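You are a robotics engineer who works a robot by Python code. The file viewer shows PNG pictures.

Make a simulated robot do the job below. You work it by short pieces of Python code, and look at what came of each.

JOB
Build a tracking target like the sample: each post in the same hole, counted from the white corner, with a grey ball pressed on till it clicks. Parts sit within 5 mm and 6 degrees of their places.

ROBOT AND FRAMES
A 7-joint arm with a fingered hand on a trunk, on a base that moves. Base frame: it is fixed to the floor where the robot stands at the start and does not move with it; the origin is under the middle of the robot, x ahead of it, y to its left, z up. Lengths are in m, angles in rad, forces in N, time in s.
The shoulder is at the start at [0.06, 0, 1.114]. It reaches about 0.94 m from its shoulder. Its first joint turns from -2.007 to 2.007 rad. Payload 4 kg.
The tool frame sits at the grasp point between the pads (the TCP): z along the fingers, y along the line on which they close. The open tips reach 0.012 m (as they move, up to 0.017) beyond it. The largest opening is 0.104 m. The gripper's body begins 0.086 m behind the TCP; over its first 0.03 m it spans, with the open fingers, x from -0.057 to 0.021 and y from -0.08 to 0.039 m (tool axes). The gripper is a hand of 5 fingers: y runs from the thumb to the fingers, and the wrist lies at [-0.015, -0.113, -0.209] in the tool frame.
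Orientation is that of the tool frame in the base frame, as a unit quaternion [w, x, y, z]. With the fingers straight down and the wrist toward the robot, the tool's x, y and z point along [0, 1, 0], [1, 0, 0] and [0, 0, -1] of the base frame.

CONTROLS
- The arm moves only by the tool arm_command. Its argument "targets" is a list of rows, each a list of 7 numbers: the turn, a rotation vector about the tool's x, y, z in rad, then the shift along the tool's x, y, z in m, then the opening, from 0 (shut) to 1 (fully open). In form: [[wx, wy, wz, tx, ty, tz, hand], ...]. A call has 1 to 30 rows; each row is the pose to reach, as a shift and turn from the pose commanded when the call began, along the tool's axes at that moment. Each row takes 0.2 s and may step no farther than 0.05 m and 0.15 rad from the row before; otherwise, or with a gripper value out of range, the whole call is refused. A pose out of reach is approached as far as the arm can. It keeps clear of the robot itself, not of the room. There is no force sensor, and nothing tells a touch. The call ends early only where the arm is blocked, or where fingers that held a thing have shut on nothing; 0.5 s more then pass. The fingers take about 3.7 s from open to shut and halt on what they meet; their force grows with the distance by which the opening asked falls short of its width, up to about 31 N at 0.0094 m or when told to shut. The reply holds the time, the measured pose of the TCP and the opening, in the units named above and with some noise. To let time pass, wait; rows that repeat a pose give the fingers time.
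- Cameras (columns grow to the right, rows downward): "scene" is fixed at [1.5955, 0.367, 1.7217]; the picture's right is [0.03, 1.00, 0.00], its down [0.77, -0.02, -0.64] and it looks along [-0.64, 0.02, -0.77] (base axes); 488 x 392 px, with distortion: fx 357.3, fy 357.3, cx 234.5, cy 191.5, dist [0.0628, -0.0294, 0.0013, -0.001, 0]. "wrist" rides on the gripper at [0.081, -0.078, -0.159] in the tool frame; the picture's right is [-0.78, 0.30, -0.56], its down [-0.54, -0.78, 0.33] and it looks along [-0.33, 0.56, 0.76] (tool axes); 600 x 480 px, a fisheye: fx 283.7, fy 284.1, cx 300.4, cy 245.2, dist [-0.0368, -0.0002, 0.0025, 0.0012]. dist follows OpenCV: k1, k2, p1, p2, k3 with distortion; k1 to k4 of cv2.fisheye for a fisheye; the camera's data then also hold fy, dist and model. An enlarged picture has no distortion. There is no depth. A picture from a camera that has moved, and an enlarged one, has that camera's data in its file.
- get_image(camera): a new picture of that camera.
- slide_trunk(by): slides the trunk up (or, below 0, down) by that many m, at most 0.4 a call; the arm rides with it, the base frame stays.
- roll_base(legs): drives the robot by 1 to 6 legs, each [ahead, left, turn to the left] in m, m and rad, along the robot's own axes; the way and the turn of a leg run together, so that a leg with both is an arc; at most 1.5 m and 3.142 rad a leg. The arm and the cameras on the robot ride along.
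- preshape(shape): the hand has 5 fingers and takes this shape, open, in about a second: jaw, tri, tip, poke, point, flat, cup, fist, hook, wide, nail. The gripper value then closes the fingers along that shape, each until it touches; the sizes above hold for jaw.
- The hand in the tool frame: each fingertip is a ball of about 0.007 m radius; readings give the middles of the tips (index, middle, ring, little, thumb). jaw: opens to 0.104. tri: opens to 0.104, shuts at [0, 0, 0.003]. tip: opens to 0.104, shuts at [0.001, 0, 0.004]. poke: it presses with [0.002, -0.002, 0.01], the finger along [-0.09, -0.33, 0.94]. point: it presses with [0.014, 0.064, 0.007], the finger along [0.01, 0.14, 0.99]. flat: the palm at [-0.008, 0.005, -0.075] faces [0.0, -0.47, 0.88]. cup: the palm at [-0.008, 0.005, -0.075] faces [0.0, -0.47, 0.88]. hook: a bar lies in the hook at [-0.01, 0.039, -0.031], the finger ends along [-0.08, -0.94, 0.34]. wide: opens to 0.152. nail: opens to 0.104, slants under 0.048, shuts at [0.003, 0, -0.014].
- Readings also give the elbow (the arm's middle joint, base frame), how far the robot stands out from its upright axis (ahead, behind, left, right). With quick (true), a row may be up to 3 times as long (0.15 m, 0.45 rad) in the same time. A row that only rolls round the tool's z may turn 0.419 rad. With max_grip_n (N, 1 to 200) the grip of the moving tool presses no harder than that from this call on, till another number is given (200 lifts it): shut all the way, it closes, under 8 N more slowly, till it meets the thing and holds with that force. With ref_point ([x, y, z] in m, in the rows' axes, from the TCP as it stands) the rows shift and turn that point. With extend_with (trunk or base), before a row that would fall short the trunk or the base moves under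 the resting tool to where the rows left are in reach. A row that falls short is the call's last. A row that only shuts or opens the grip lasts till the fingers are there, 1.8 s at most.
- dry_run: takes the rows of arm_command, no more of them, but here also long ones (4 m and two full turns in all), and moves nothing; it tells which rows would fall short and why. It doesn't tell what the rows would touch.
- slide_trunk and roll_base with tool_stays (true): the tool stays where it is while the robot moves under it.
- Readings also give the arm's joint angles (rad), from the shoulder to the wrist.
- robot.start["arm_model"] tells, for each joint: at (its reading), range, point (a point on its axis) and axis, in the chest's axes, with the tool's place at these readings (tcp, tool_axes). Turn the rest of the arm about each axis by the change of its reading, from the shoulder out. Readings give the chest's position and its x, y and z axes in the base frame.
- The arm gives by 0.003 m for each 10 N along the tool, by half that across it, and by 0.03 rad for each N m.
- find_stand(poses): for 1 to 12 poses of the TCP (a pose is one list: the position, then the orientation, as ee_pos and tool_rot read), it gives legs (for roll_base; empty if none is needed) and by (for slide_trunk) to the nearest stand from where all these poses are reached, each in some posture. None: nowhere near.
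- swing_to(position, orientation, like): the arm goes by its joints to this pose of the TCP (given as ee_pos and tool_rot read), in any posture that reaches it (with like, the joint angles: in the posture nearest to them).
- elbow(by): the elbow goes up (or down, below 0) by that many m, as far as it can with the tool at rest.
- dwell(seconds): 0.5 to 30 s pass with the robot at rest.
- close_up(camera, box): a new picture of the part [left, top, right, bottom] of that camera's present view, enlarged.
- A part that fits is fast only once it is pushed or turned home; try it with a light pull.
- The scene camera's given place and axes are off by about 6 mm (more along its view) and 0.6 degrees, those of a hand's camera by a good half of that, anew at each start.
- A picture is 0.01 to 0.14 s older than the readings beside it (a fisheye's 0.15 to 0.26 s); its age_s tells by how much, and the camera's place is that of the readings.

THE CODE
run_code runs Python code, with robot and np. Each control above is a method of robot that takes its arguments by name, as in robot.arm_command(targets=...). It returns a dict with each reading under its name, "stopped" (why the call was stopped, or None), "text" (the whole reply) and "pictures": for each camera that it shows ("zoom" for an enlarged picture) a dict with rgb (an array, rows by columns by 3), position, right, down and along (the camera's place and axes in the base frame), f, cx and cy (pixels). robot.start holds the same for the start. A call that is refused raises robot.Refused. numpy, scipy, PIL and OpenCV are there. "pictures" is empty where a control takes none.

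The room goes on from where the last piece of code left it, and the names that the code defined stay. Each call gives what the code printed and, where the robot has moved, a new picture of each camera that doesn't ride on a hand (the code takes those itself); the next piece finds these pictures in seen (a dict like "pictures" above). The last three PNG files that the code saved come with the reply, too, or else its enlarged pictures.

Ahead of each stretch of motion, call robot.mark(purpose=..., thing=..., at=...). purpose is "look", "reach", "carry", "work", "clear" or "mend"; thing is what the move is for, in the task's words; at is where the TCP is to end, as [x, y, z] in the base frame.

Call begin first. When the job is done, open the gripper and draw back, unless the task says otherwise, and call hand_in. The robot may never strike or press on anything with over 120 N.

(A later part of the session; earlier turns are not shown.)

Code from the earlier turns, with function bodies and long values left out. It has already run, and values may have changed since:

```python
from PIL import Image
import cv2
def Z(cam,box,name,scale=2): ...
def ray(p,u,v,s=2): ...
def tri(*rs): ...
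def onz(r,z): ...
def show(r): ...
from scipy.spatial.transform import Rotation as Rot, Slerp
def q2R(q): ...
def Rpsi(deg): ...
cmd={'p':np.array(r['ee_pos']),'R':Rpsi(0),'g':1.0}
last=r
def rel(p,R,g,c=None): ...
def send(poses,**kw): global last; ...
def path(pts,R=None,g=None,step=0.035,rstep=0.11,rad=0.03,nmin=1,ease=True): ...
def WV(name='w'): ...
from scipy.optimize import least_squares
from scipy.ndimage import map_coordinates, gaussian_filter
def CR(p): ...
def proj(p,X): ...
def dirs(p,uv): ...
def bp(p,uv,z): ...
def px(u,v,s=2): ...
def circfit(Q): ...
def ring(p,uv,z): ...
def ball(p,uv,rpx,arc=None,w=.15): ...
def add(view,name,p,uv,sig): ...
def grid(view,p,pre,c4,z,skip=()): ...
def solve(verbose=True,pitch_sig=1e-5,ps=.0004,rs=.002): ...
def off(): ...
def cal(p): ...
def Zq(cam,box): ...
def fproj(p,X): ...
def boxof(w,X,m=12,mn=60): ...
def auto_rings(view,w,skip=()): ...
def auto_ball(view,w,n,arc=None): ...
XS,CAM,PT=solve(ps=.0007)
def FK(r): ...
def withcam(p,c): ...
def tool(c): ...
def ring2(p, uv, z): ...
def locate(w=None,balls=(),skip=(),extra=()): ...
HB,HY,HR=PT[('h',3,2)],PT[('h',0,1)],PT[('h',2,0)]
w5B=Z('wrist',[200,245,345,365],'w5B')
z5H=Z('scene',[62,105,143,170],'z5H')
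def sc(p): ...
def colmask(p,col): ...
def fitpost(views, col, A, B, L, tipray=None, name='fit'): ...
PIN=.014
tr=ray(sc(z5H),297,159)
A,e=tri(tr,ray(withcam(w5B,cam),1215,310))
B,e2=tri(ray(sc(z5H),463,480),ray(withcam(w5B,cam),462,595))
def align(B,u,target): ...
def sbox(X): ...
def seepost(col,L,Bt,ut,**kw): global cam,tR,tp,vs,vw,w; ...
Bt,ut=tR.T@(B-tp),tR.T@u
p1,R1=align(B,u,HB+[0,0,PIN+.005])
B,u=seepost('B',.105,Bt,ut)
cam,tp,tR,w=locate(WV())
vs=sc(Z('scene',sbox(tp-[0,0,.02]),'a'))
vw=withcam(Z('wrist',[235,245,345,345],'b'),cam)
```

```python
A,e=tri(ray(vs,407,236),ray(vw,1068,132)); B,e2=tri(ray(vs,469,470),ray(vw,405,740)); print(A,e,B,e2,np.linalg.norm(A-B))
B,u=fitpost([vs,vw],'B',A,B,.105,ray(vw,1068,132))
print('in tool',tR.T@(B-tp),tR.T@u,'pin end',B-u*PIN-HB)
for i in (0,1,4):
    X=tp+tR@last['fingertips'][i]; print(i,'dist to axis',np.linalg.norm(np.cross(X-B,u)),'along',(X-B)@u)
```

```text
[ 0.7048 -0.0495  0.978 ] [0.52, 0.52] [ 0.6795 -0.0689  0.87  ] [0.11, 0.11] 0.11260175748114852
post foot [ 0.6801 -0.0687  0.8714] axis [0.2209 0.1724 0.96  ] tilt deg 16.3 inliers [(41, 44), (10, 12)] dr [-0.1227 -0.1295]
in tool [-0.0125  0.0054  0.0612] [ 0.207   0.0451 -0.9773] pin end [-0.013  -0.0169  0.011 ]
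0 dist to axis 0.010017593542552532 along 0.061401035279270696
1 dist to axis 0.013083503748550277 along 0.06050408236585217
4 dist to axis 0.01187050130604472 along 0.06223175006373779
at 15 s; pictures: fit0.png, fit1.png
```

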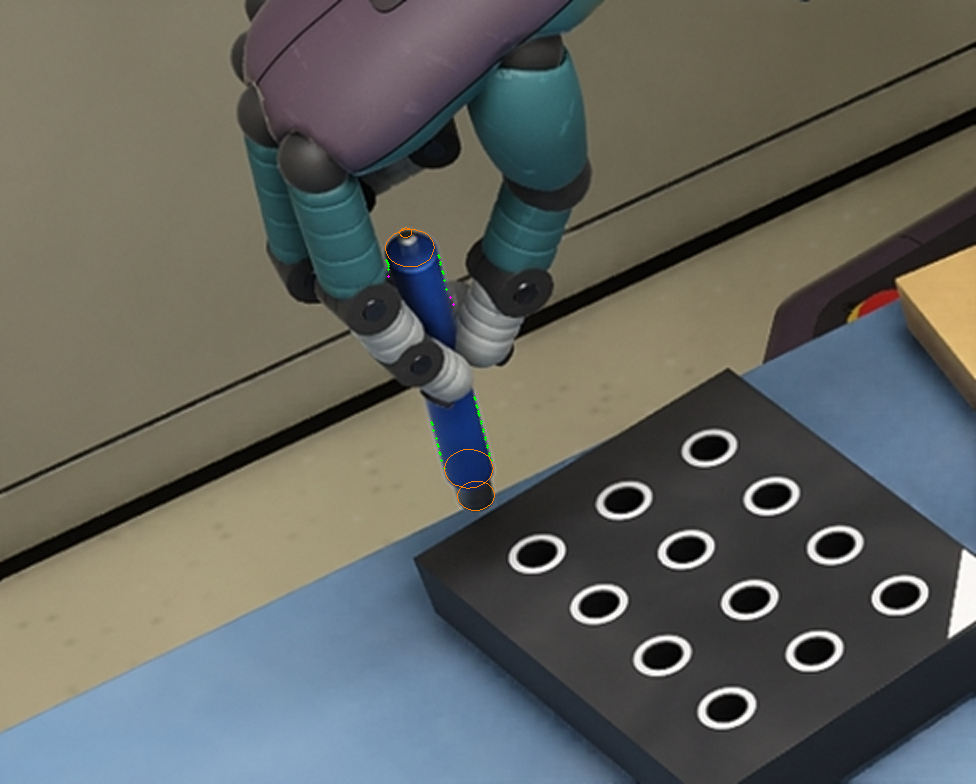

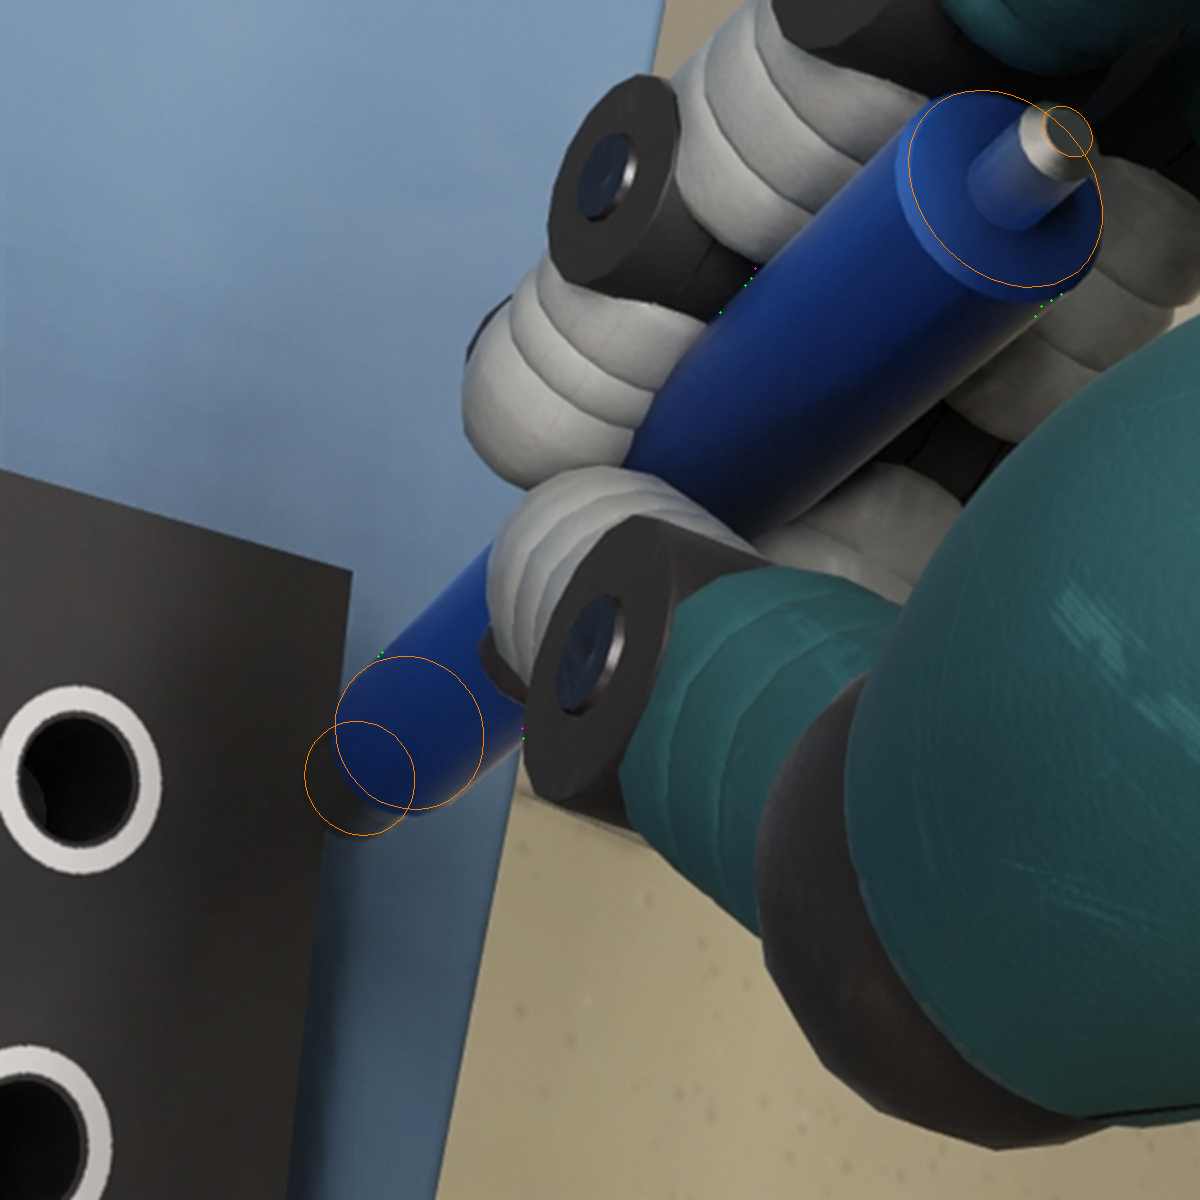

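```python
Bt,ut=tR.T@(B-tp),tR.T@u
p1,R1=align(B,u,HB+[0,0,PIN+.004])
robot.mark(purpose='mend',thing='blue post',at=(p1+tp-cmd['p']).tolist())
r=send(path([p1],R=R1,nmin=5))
B,u=seepost('B',.105,Bt,ut); print('pin end - hole (mm)',(B-u*PIN-HB)*1e3)
```

```text
t 17.0 stopped None cmd [ 0.6873 -0.0437  0.9227] ee [0.6846, -0.0448, 0.9234] d(mm) [-2.713  -1.1357  0.7393] rot err [ 0.0015 -0.0052  0.0018] w 0.0028
   tips [[0.0098, 0.0099, 0.0033], [-0.0102, -0.001, -0.0005], [0.0039, -0.0031, 0.0006]] q [-0.592, 1.0, -0.836, 1.492, 0.213, 0.401, 1.159]
rings 11 obs 11 cost 0.5 corr [ 0.4 -0.3 -0.6  0.7 -1.1  2. ] | tool [ 0.6855 -0.0457  0.9262] -cmd [-1.8 -2.   3.5] -ee [ 0.9 -0.9  2.8] rot [-0.4 -4.2  2.6]
post foot [ 0.6883 -0.0533  0.8641] axis [0.0268 0.0153 0.9995] tilt deg 1.8 inliers [(107, 110), (22, 24)] dr [-0.1115 -0.0914]
in tool [-0.0143  0.0051  0.0608] [ 0.2386  0.046  -0.97  ]
pin end - hole (mm) [-2.1295  0.7482  3.1686]
at 17 s; pictures: scene, fit0.png, fit1.png
```

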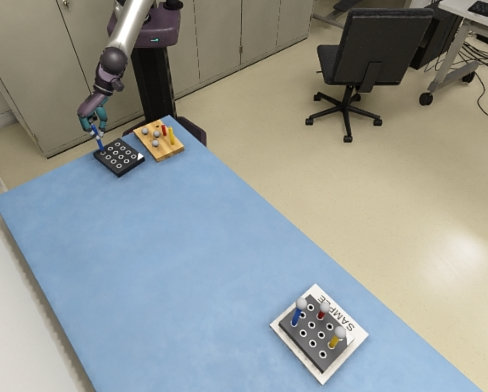

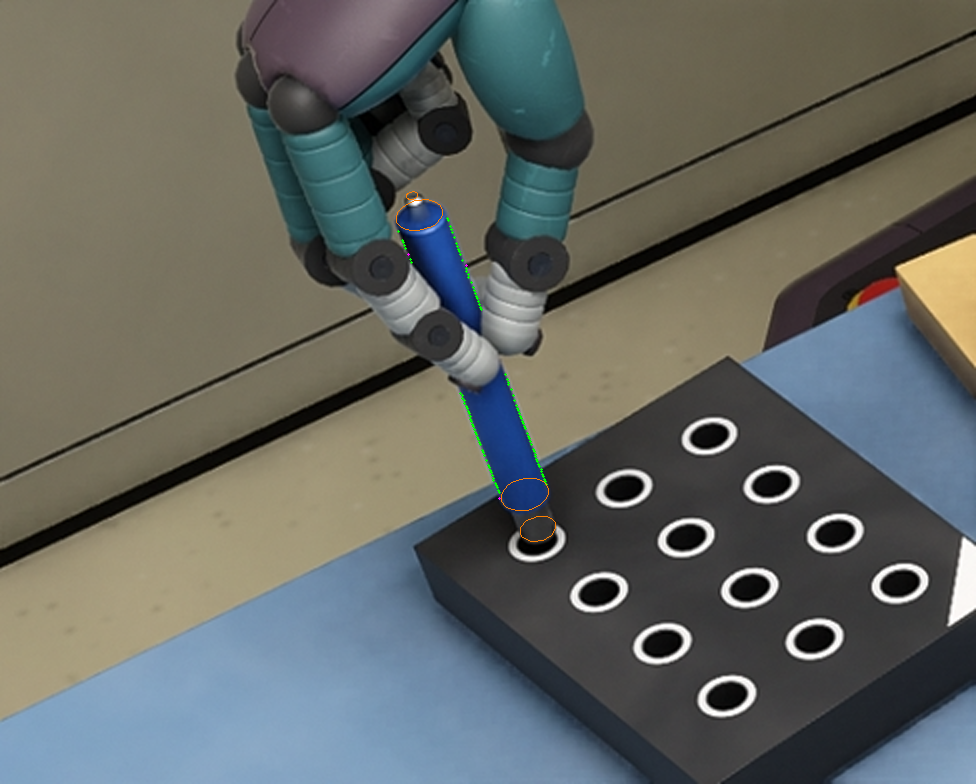

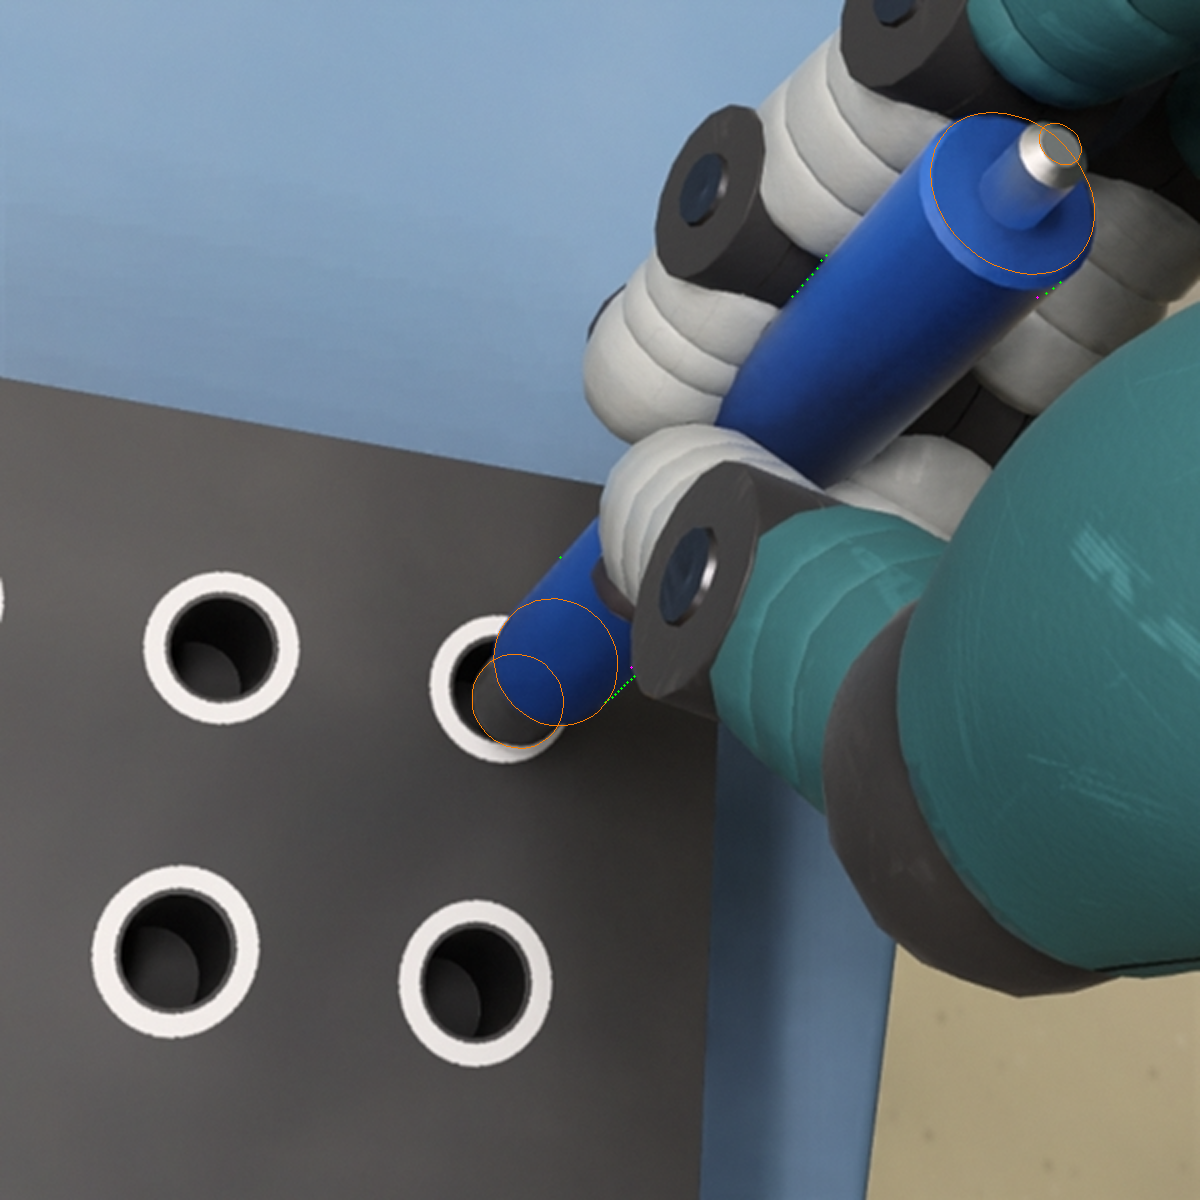

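```python
Bt,ut=tR.T@(B-tp),tR.T@u
p1,R1=align(B,u,HB+[.0005,.0001,PIN])
robot.mark(purpose='carry',thing='blue post',at=(p1+tp-cmd['p']-[0,0,PIN]).tolist())
r=send([(p1+[0,0,h],R1,0.) for h in (.0025,.0005,-.002,-.005)])
B,u=seepost('B',.105,Bt,ut); print('pin end - hole (mm)',(B-u*PIN-HB)*1e3)
```

```text
t 18.3 stopped None cmd [ 0.6879 -0.0455  0.9145] ee [0.6869, -0.046, 0.9208] d(mm) [-0.9985 -0.5228  6.2885] rot err [-0.0005 -0.0059  0.0027] w 0.0003
   tips [[0.0105, 0.0077, 0.0046], [-0.0098, -0.0016, -0.0015], [0.0045, 0.0003, -0.0005]] q [-0.585, 1.0, -0.826, 1.508, 0.225, 0.358, 1.162]
rings 11 obs 11 cost 0.7 corr [ 0.8 -1.7  0.9 -0.4 -1.2  0.5] | tool [ 0.6868 -0.0468  0.9236] -cmd [-1.1 -1.4  9.1] -ee [-0.1 -0.8  2.8] rot [-1.6 -6.   2.8]
post foot [ 0.6924 -0.0556  0.8614] axis [-0.0171  0.015   0.9997] tilt deg 1.3 inliers [(111, 117), (19, 21)] dr [-0.1001 -0.1731]
in tool [-0.0144  0.0074  0.0609] [ 0.2323  0.0264 -0.9723]
pin end - hole (mm) [ 2.5895 -1.6109  0.5373]
at 18 s; pictures: scene, fit0.png, fit1.png
```

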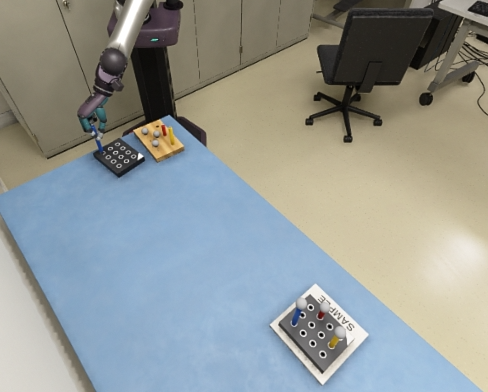

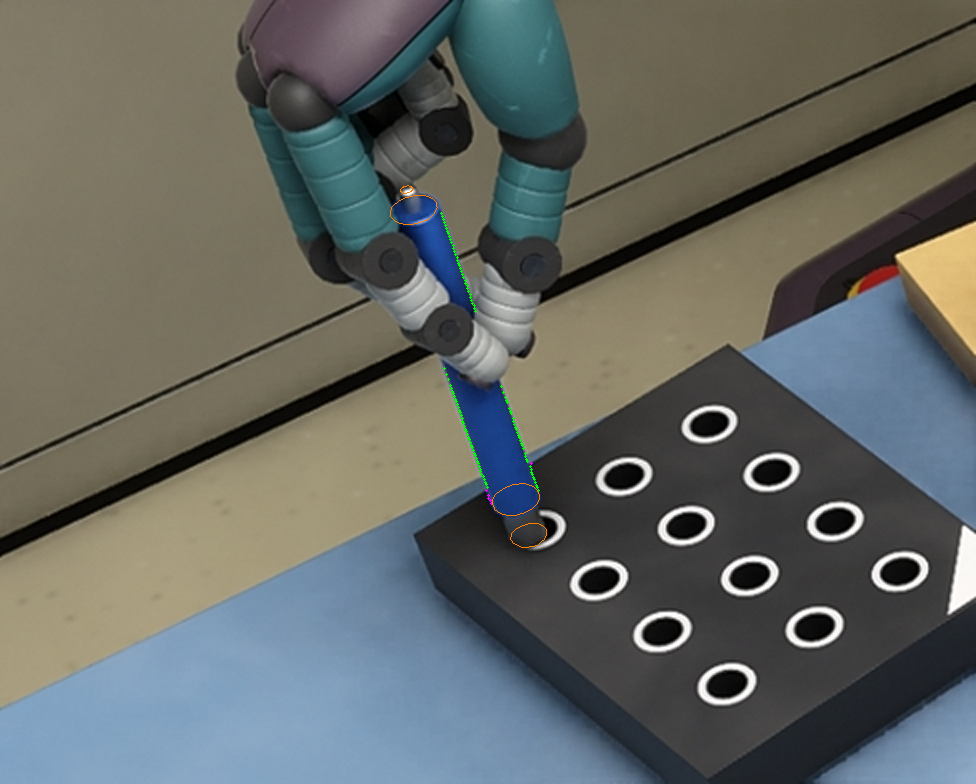

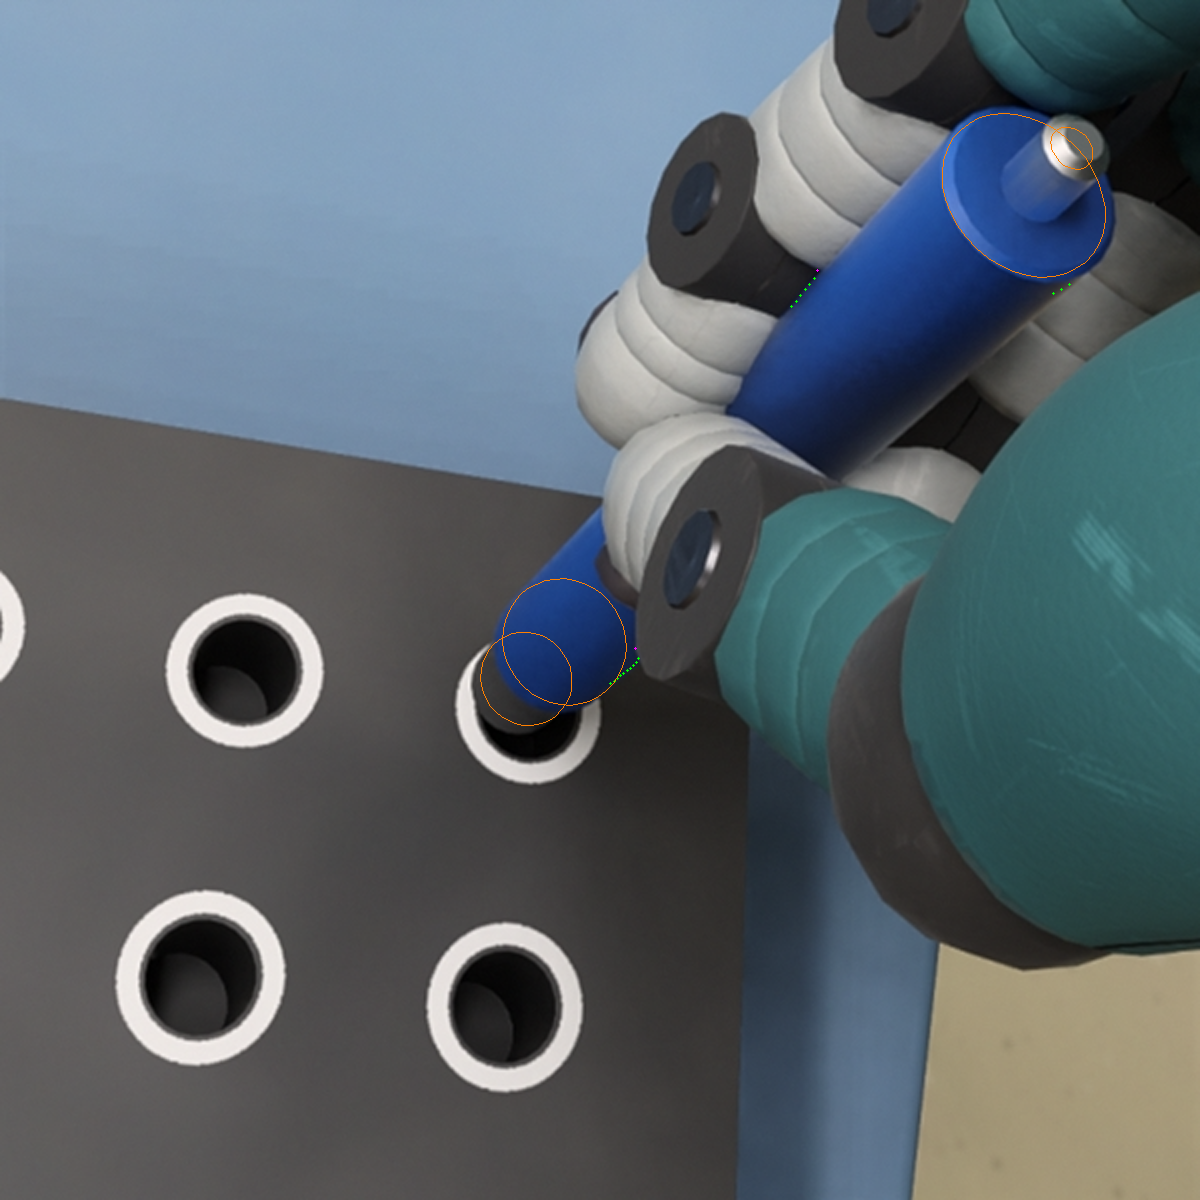

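```python
def fitpost(views,col,A,B,L,tipray=None,name='fit',wds=(.004,.002,.001,.0007)):
    A=np.array(A,float);B=np.array(B,float)
    MS=[colmask(p,col).astype(float) for p in views]; IM=[gaussian_filter(p['rgb'].astype(float),(.5,.5,0)) for p in views]
    for it,wd in enumerate(wds):
        u=(A-B)/np.linalg.norm(A-B); E=[]
        for k,p in enumerate(views):
            m,im=MS[k],IM[k]; cand=[]
            for s in np.arange(.002,L-.002,.001):
                C=B+u*s; n=np.cross(u,C-p['position']); n/=np.linalg.norm(n); cand+=[(C,n,1),(C,-n,-1)]
            n=np.cross(u,B-p['position']); n/=np.linalg.norm(n); fw=np.cross(u,n); fw*=np.sign(fw@(p['position']-B))
            cand+=[(B,np.cos(a)*fw+np.sin(a)*n,0) for a in np.radians(np.linspace(-70,70,25))]
            for C,n,sg in cand:
                X=C+np.outer(np.linspace(.0065-wd,.0065+wd,41),n); q=proj(p,X)
                if q.min()<1 or (q.max(0)>np.array(m.shape[::-1])-2).any(): continue
                mm=map_coordinates(m,[q[:,1],q[:,0]],order=1); qi=proj(p,C+n*min(.0065-wd,.0045))[0]
                if map_coordinates(m,[[qi[1]],[qi[0]]],order=1)[0]<.9 or mm[-2:].max()>.3: continue
                if wd>.0015: j=np.argmax(mm<.5)
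                else:
                    vv=np.array([map_coordinates(im[...,c],[q[:,1],q[:,0]],order=1) for c in range(3)]); gr=np.linalg.norm(np.gradient(vv,axis=1),axis=0)**3; j=int(round((gr*np.arange(41)).sum()/gr.sum()))
                d=X[j]-p['position']; E.append((k,p['position'],d/np.linalg.norm(d),sg,q[j]))
        K=np.array([e[0] for e in E]);O=np.array([e[1] for e in E]);D=np.array([e[2] for e in E]);SG=np.array([e[3] for e in E])
        def un(x): uu=np.array([x[3],x[4],1.]); return x[:3],uu/np.linalg.norm(uu)
        def f(x):
            b,uu=un(x); n=np.cross(uu,D); n/=np.linalg.norm(n,axis=1)[:,None]
            side=SG*((O-b)*n).sum(1); Y=O+D*(((b-O)@uu)/(D@uu))[:,None]; arc=np.linalg.norm(Y-b,axis=1)
            res=(np.where(SG==0,arc,side)-.0065-x[5+K])/1e-4
            a=b+uu*(L+.0068); ex=np.cross(a-tipray[0],tipray[1])/2e-4 if tipray is not None else [(b[2]-B[2])/3e-3]
            return np.r_[res,ex,(x[5:]+5e-5)/3e-5]
        s=least_squares(f,[*B,u[0]/u[2],u[1]/u[2],*np.zeros(len(views))],loss='cauchy',f_scale=max(1,wd*1300),x_scale=1e-3); B,u=un(s.x); A=B+u*(L+.0068)
    ok=abs(f(s.x)[:len(E)])<2
    print('post foot',B,'axis',u,'tilt deg %.1f'%np.degrees(np.arccos(u[2])),'inliers',[(int((ok&(K==k)).sum()),int((K==k).sum())) for k in range(len(views))],'dr',s.x[5:]*1e3)
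    for k,p in enumerate(views):
        im=cv2.resize(p['rgb'],None,fx=2,fy=2,interpolation=cv2.INTER_CUBIC)
        for e,o in zip(E,ok):
            if e[0]==k: cv2.circle(im,tuple(int(round(v)) for v in e[4]*2+.5),1,(0,255,0) if o else (255,0,255),-1)
        e1=np.cross(u,[1,0,0]);e1/=np.linalg.norm(e1);e2=np.cross(u,e1);a=np.linspace(0,2*np.pi,40)
        for h,rr in((L,.006),(-PIN,.005),(L+.0068,.0015)):
            cv2.polylines(im,[np.int32((proj(p,B+u*h+rr*(np.outer(np.cos(a),e1)+np.outer(np.sin(a),e2)))*2+.5).round())],True,(255,128,0),1)
        Image.fromarray(im).save(f'{name}{k}.png')
    return B,u
B,u=fitpost([vs,vw],'B',B+u*.1118,B,.105,ray(vw,1079,143)); print('in tool',tR.T@(B-tp),tR.T@u,'pin end - hole (mm)',(B-u*PIN-HB)*1e3)
# hole profile
C=PT[('h',3,1)]; g=vw['rgb'].astype(float).mean(2); a=np.linspace(0,2*np.pi,60)
for rr in np.arange(.0044,.0064,.0002):
    q=proj(vw,C+rr*np.c_[np.cos(a),np.sin(a),0*a]); print(round(rr*1e3,1),round(map_coordinates(g,[q[:,1],q[:,0]],order=1).mean()),end='; ')
```

```text
post foot [ 0.6927 -0.0555  0.8608] axis [-0.0215  0.0134  0.9997] tilt deg 1.4 inliers [(135, 144), (80, 108)] dr [-0.1026 -0.1247]
in tool [-0.0142  0.0074  0.0616] [ 0.2279  0.0257 -0.9734] pin end - hole (mm) [ 2.9867 -1.4666 -0.0611]
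4.4 19; 4.6 19; 4.8 18; 5.0 20; 5.2 37; 5.4 60; 5.6 80; 5.8 143; 6.0 208; 6.2 223;
at 18 s; pictures: fit0.png, fit1.png
```

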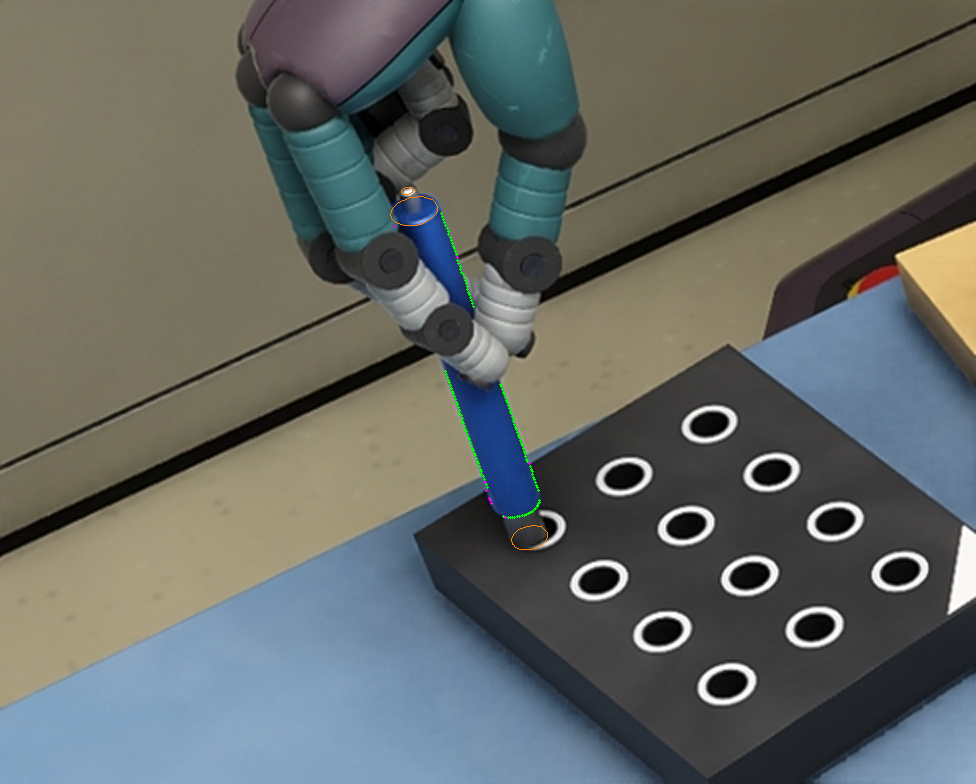

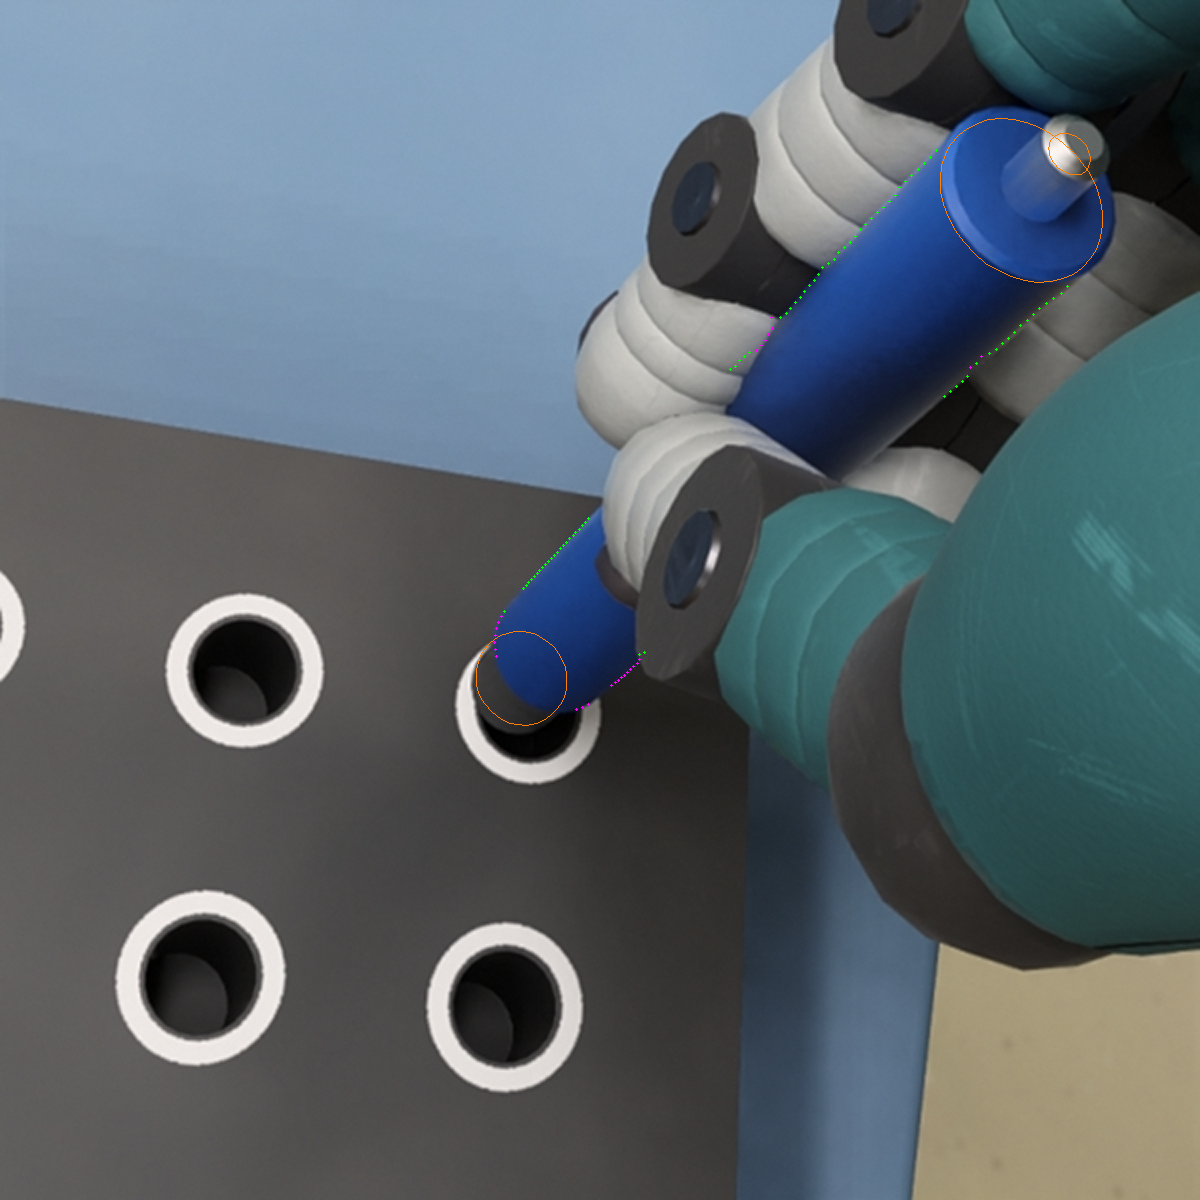

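```python
Bt,ut=tR.T@(B-tp),tR.T@u
c0=cmd['p'].copy()
robot.mark(purpose='mend',thing='blue post',at=(tp+[-.0027,.0013,-.014]).tolist())
r=send([(c0+[0,0,.0055],R1,0.),(c0+[-.0022,.0015,.0065],R1,0.)])
B,u=seepost('B',.105,Bt,ut); print('pin end - hole (mm)',(B-u*PIN-HB)*1e3)
```

```text
t 19.1 stopped None cmd [ 0.6857 -0.044   0.921 ] ee [0.6849, -0.0439, 0.9215] d(mm) [-0.7985  0.0772  0.4885] rot err [-0.0037 -0.0006  0.0006] w 0.0
   tips [[0.0087, 0.0094, 0.0039], [-0.0099, -0.003, -0.0015], [0.0045, 0.0003, -0.0005]] q [-0.59, 0.993, -0.829, 1.515, 0.223, 0.363, 1.162]
rings 12 obs 12 cost 1.5 corr [ 1.4 -0.5 -2.7 -0.5  1.   2.5] | tool [ 0.6858 -0.0463  0.9232] -cmd [ 0.1 -2.4  2.2] -ee [ 0.9 -2.4  1.7] rot [-0.4 -1.8  2.5]
post foot [ 0.6952 -0.0601  0.8634] axis [-0.0764  0.0754  0.9942] tilt deg 6.2 inliers [(152, 165), (86, 108)] dr [-0.1154 -0.0744]
in tool [-0.0129  0.0138  0.0592] [ 0.2073 -0.0584 -0.9765]
pin end - hole (mm) [ 6.2153 -6.8975  2.5512]
at 19 s; pictures: scene, fit0.png, fit1.png
```

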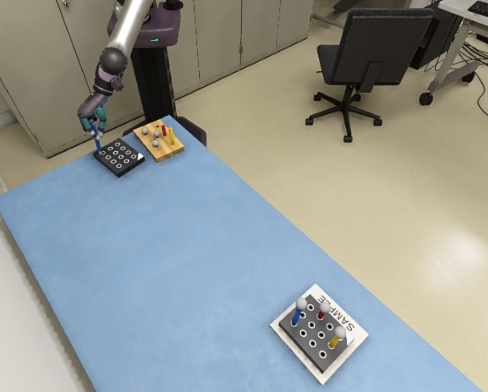

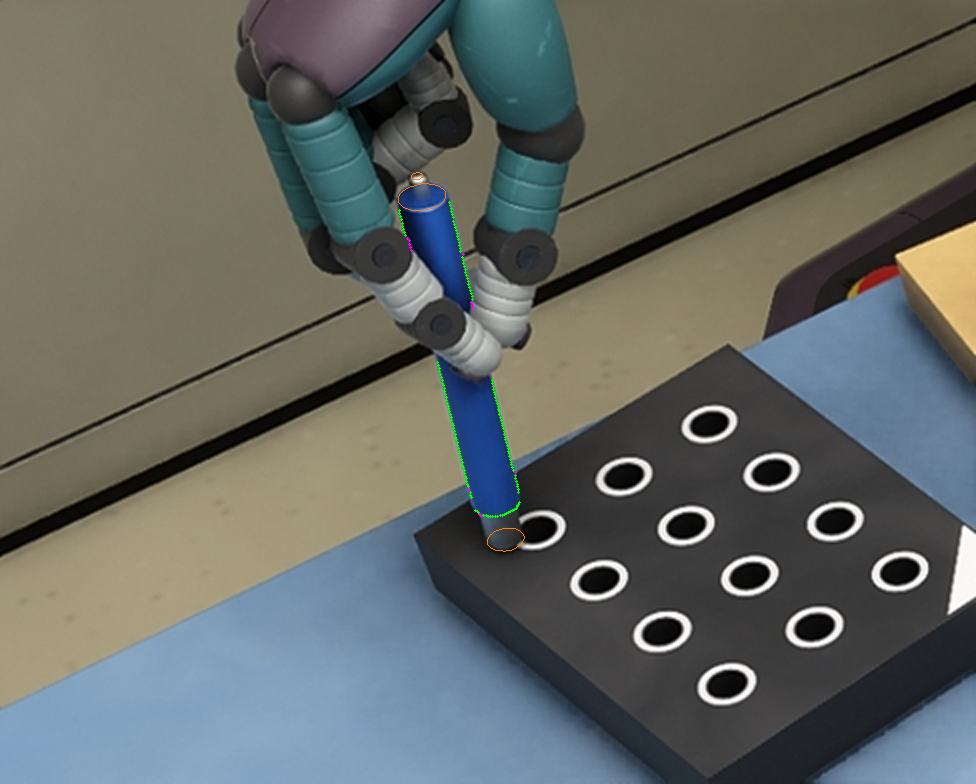

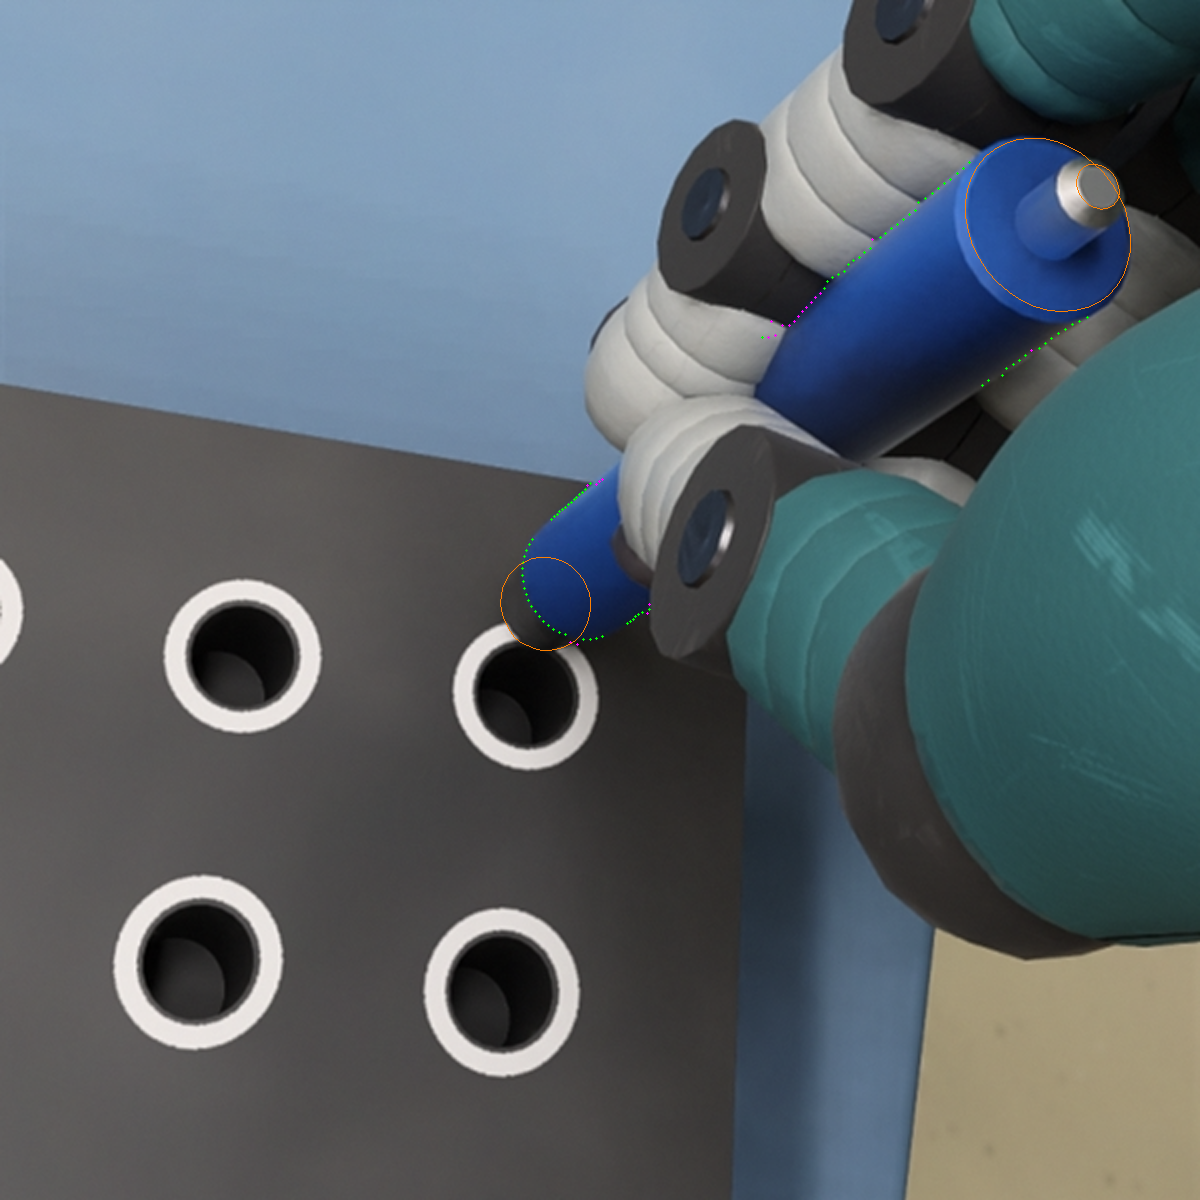

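```python
Bt,ut=tR.T@(B-tp),tR.T@u
p1,R1=align(B,u,HB+[0,0,PIN+.002])
r=send([(p1,R1,0.)])
B,u=seepost('B',.105,Bt,ut); print('pin end - hole (mm)',(B-u*PIN-HB)*1e3)
```

```text
t 19.8 stopped None cmd [ 0.6852 -0.0427  0.9219] ee [0.6839, -0.0421, 0.9232] d(mm) [-1.2916  0.6132  1.2569] rot err [ 0.0007 -0.0003  0.0015] w 0.0
   tips [[0.0087, 0.0094, 0.0039], [-0.0099, -0.003, -0.0015], [0.0045, 0.0003, -0.0005]] q [-0.496, 0.949, -0.737, 1.454, 0.234, 0.468, 1.086]
rings 11 obs 11 cost 0.4 corr [ 0.8 -0.5 -1.3 -0.5 -1.1  0.1] | tool [ 0.6846 -0.045   0.9245] -cmd [-0.6 -2.3  2.5] -ee [ 0.7 -2.9  1.3] rot [-0.8 -4.1  1.9]
post foot [ 0.6893 -0.0537  0.8622] axis [-0.0036  0.0061  1.    ] tilt deg 0.4 inliers [(151, 163), (85, 112)] dr [-0.1152 -0.1516]
in tool [-0.013   0.0135  0.0602] [ 0.2086 -0.0639 -0.9759]
pin end - hole (mm) [-0.641   0.4074  1.3439]
at 20 s; pictures: scene, fit0.png, fit1.png
```

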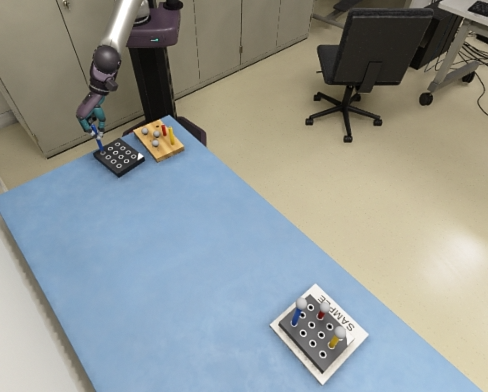

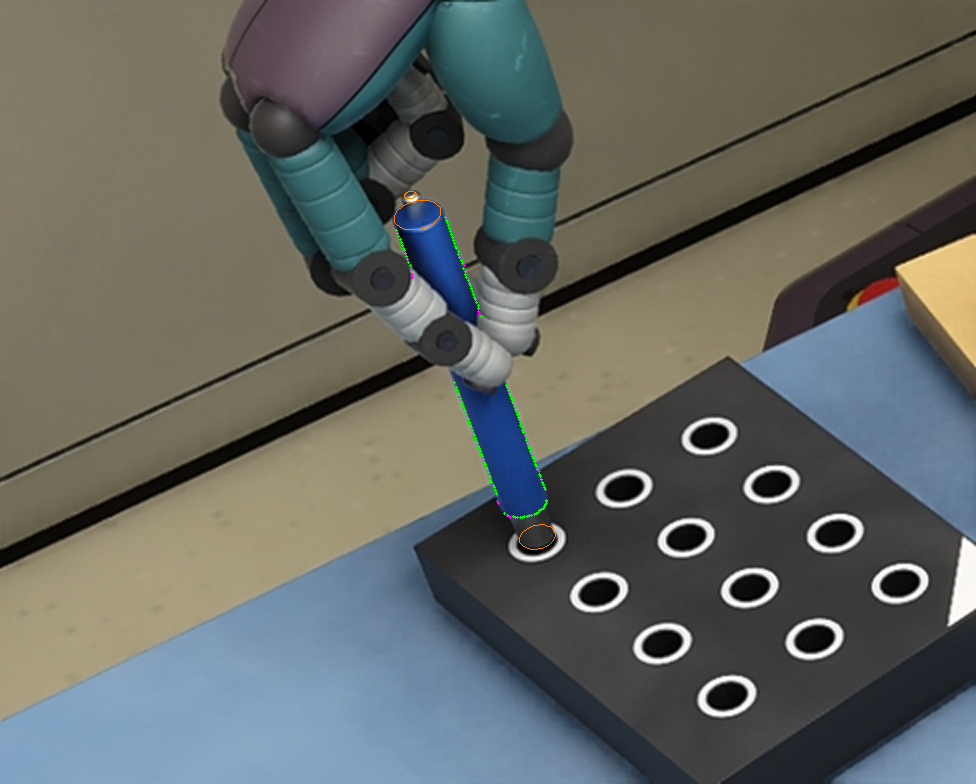

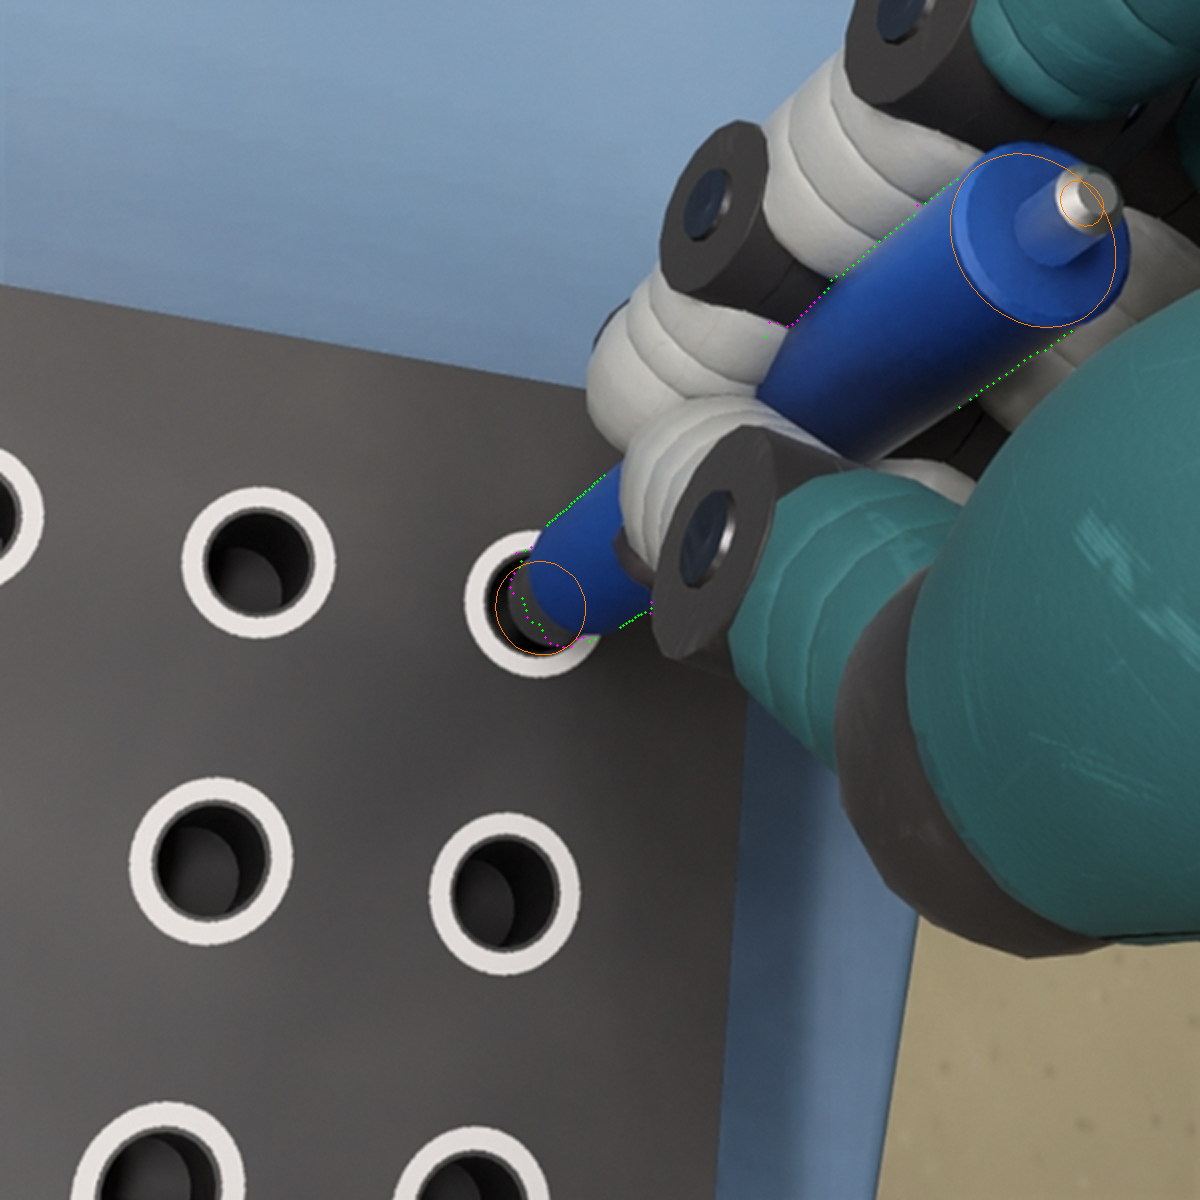

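```python
B,u=seepost('B',.105,Bt,ut); print('pin end - hole (mm)',(B-u*PIN-HB)*1e3)
```

```text
rings 11 obs 11 cost 0.4 corr [ 0.8 -0.5 -1.3 -0.5 -1.1  0.1] | tool [ 0.6846 -0.045   0.9245] -cmd [-0.6 -2.3  2.5] -ee [ 0.7 -2.9  1.3] rot [-0.8 -4.1  1.9]
post foot [ 0.6893 -0.0537  0.8622] axis [-0.0036  0.006   1.    ] tilt deg 0.4 inliers [(152, 163), (83, 113)] dr [-0.1134 -0.1541]
in tool [-0.013   0.0135  0.0602] [ 0.2085 -0.0639 -0.9759]
pin end - hole (mm) [-0.6338  0.4153  1.3395]
at 20 s; pictures: fit0.png, fit1.png
```

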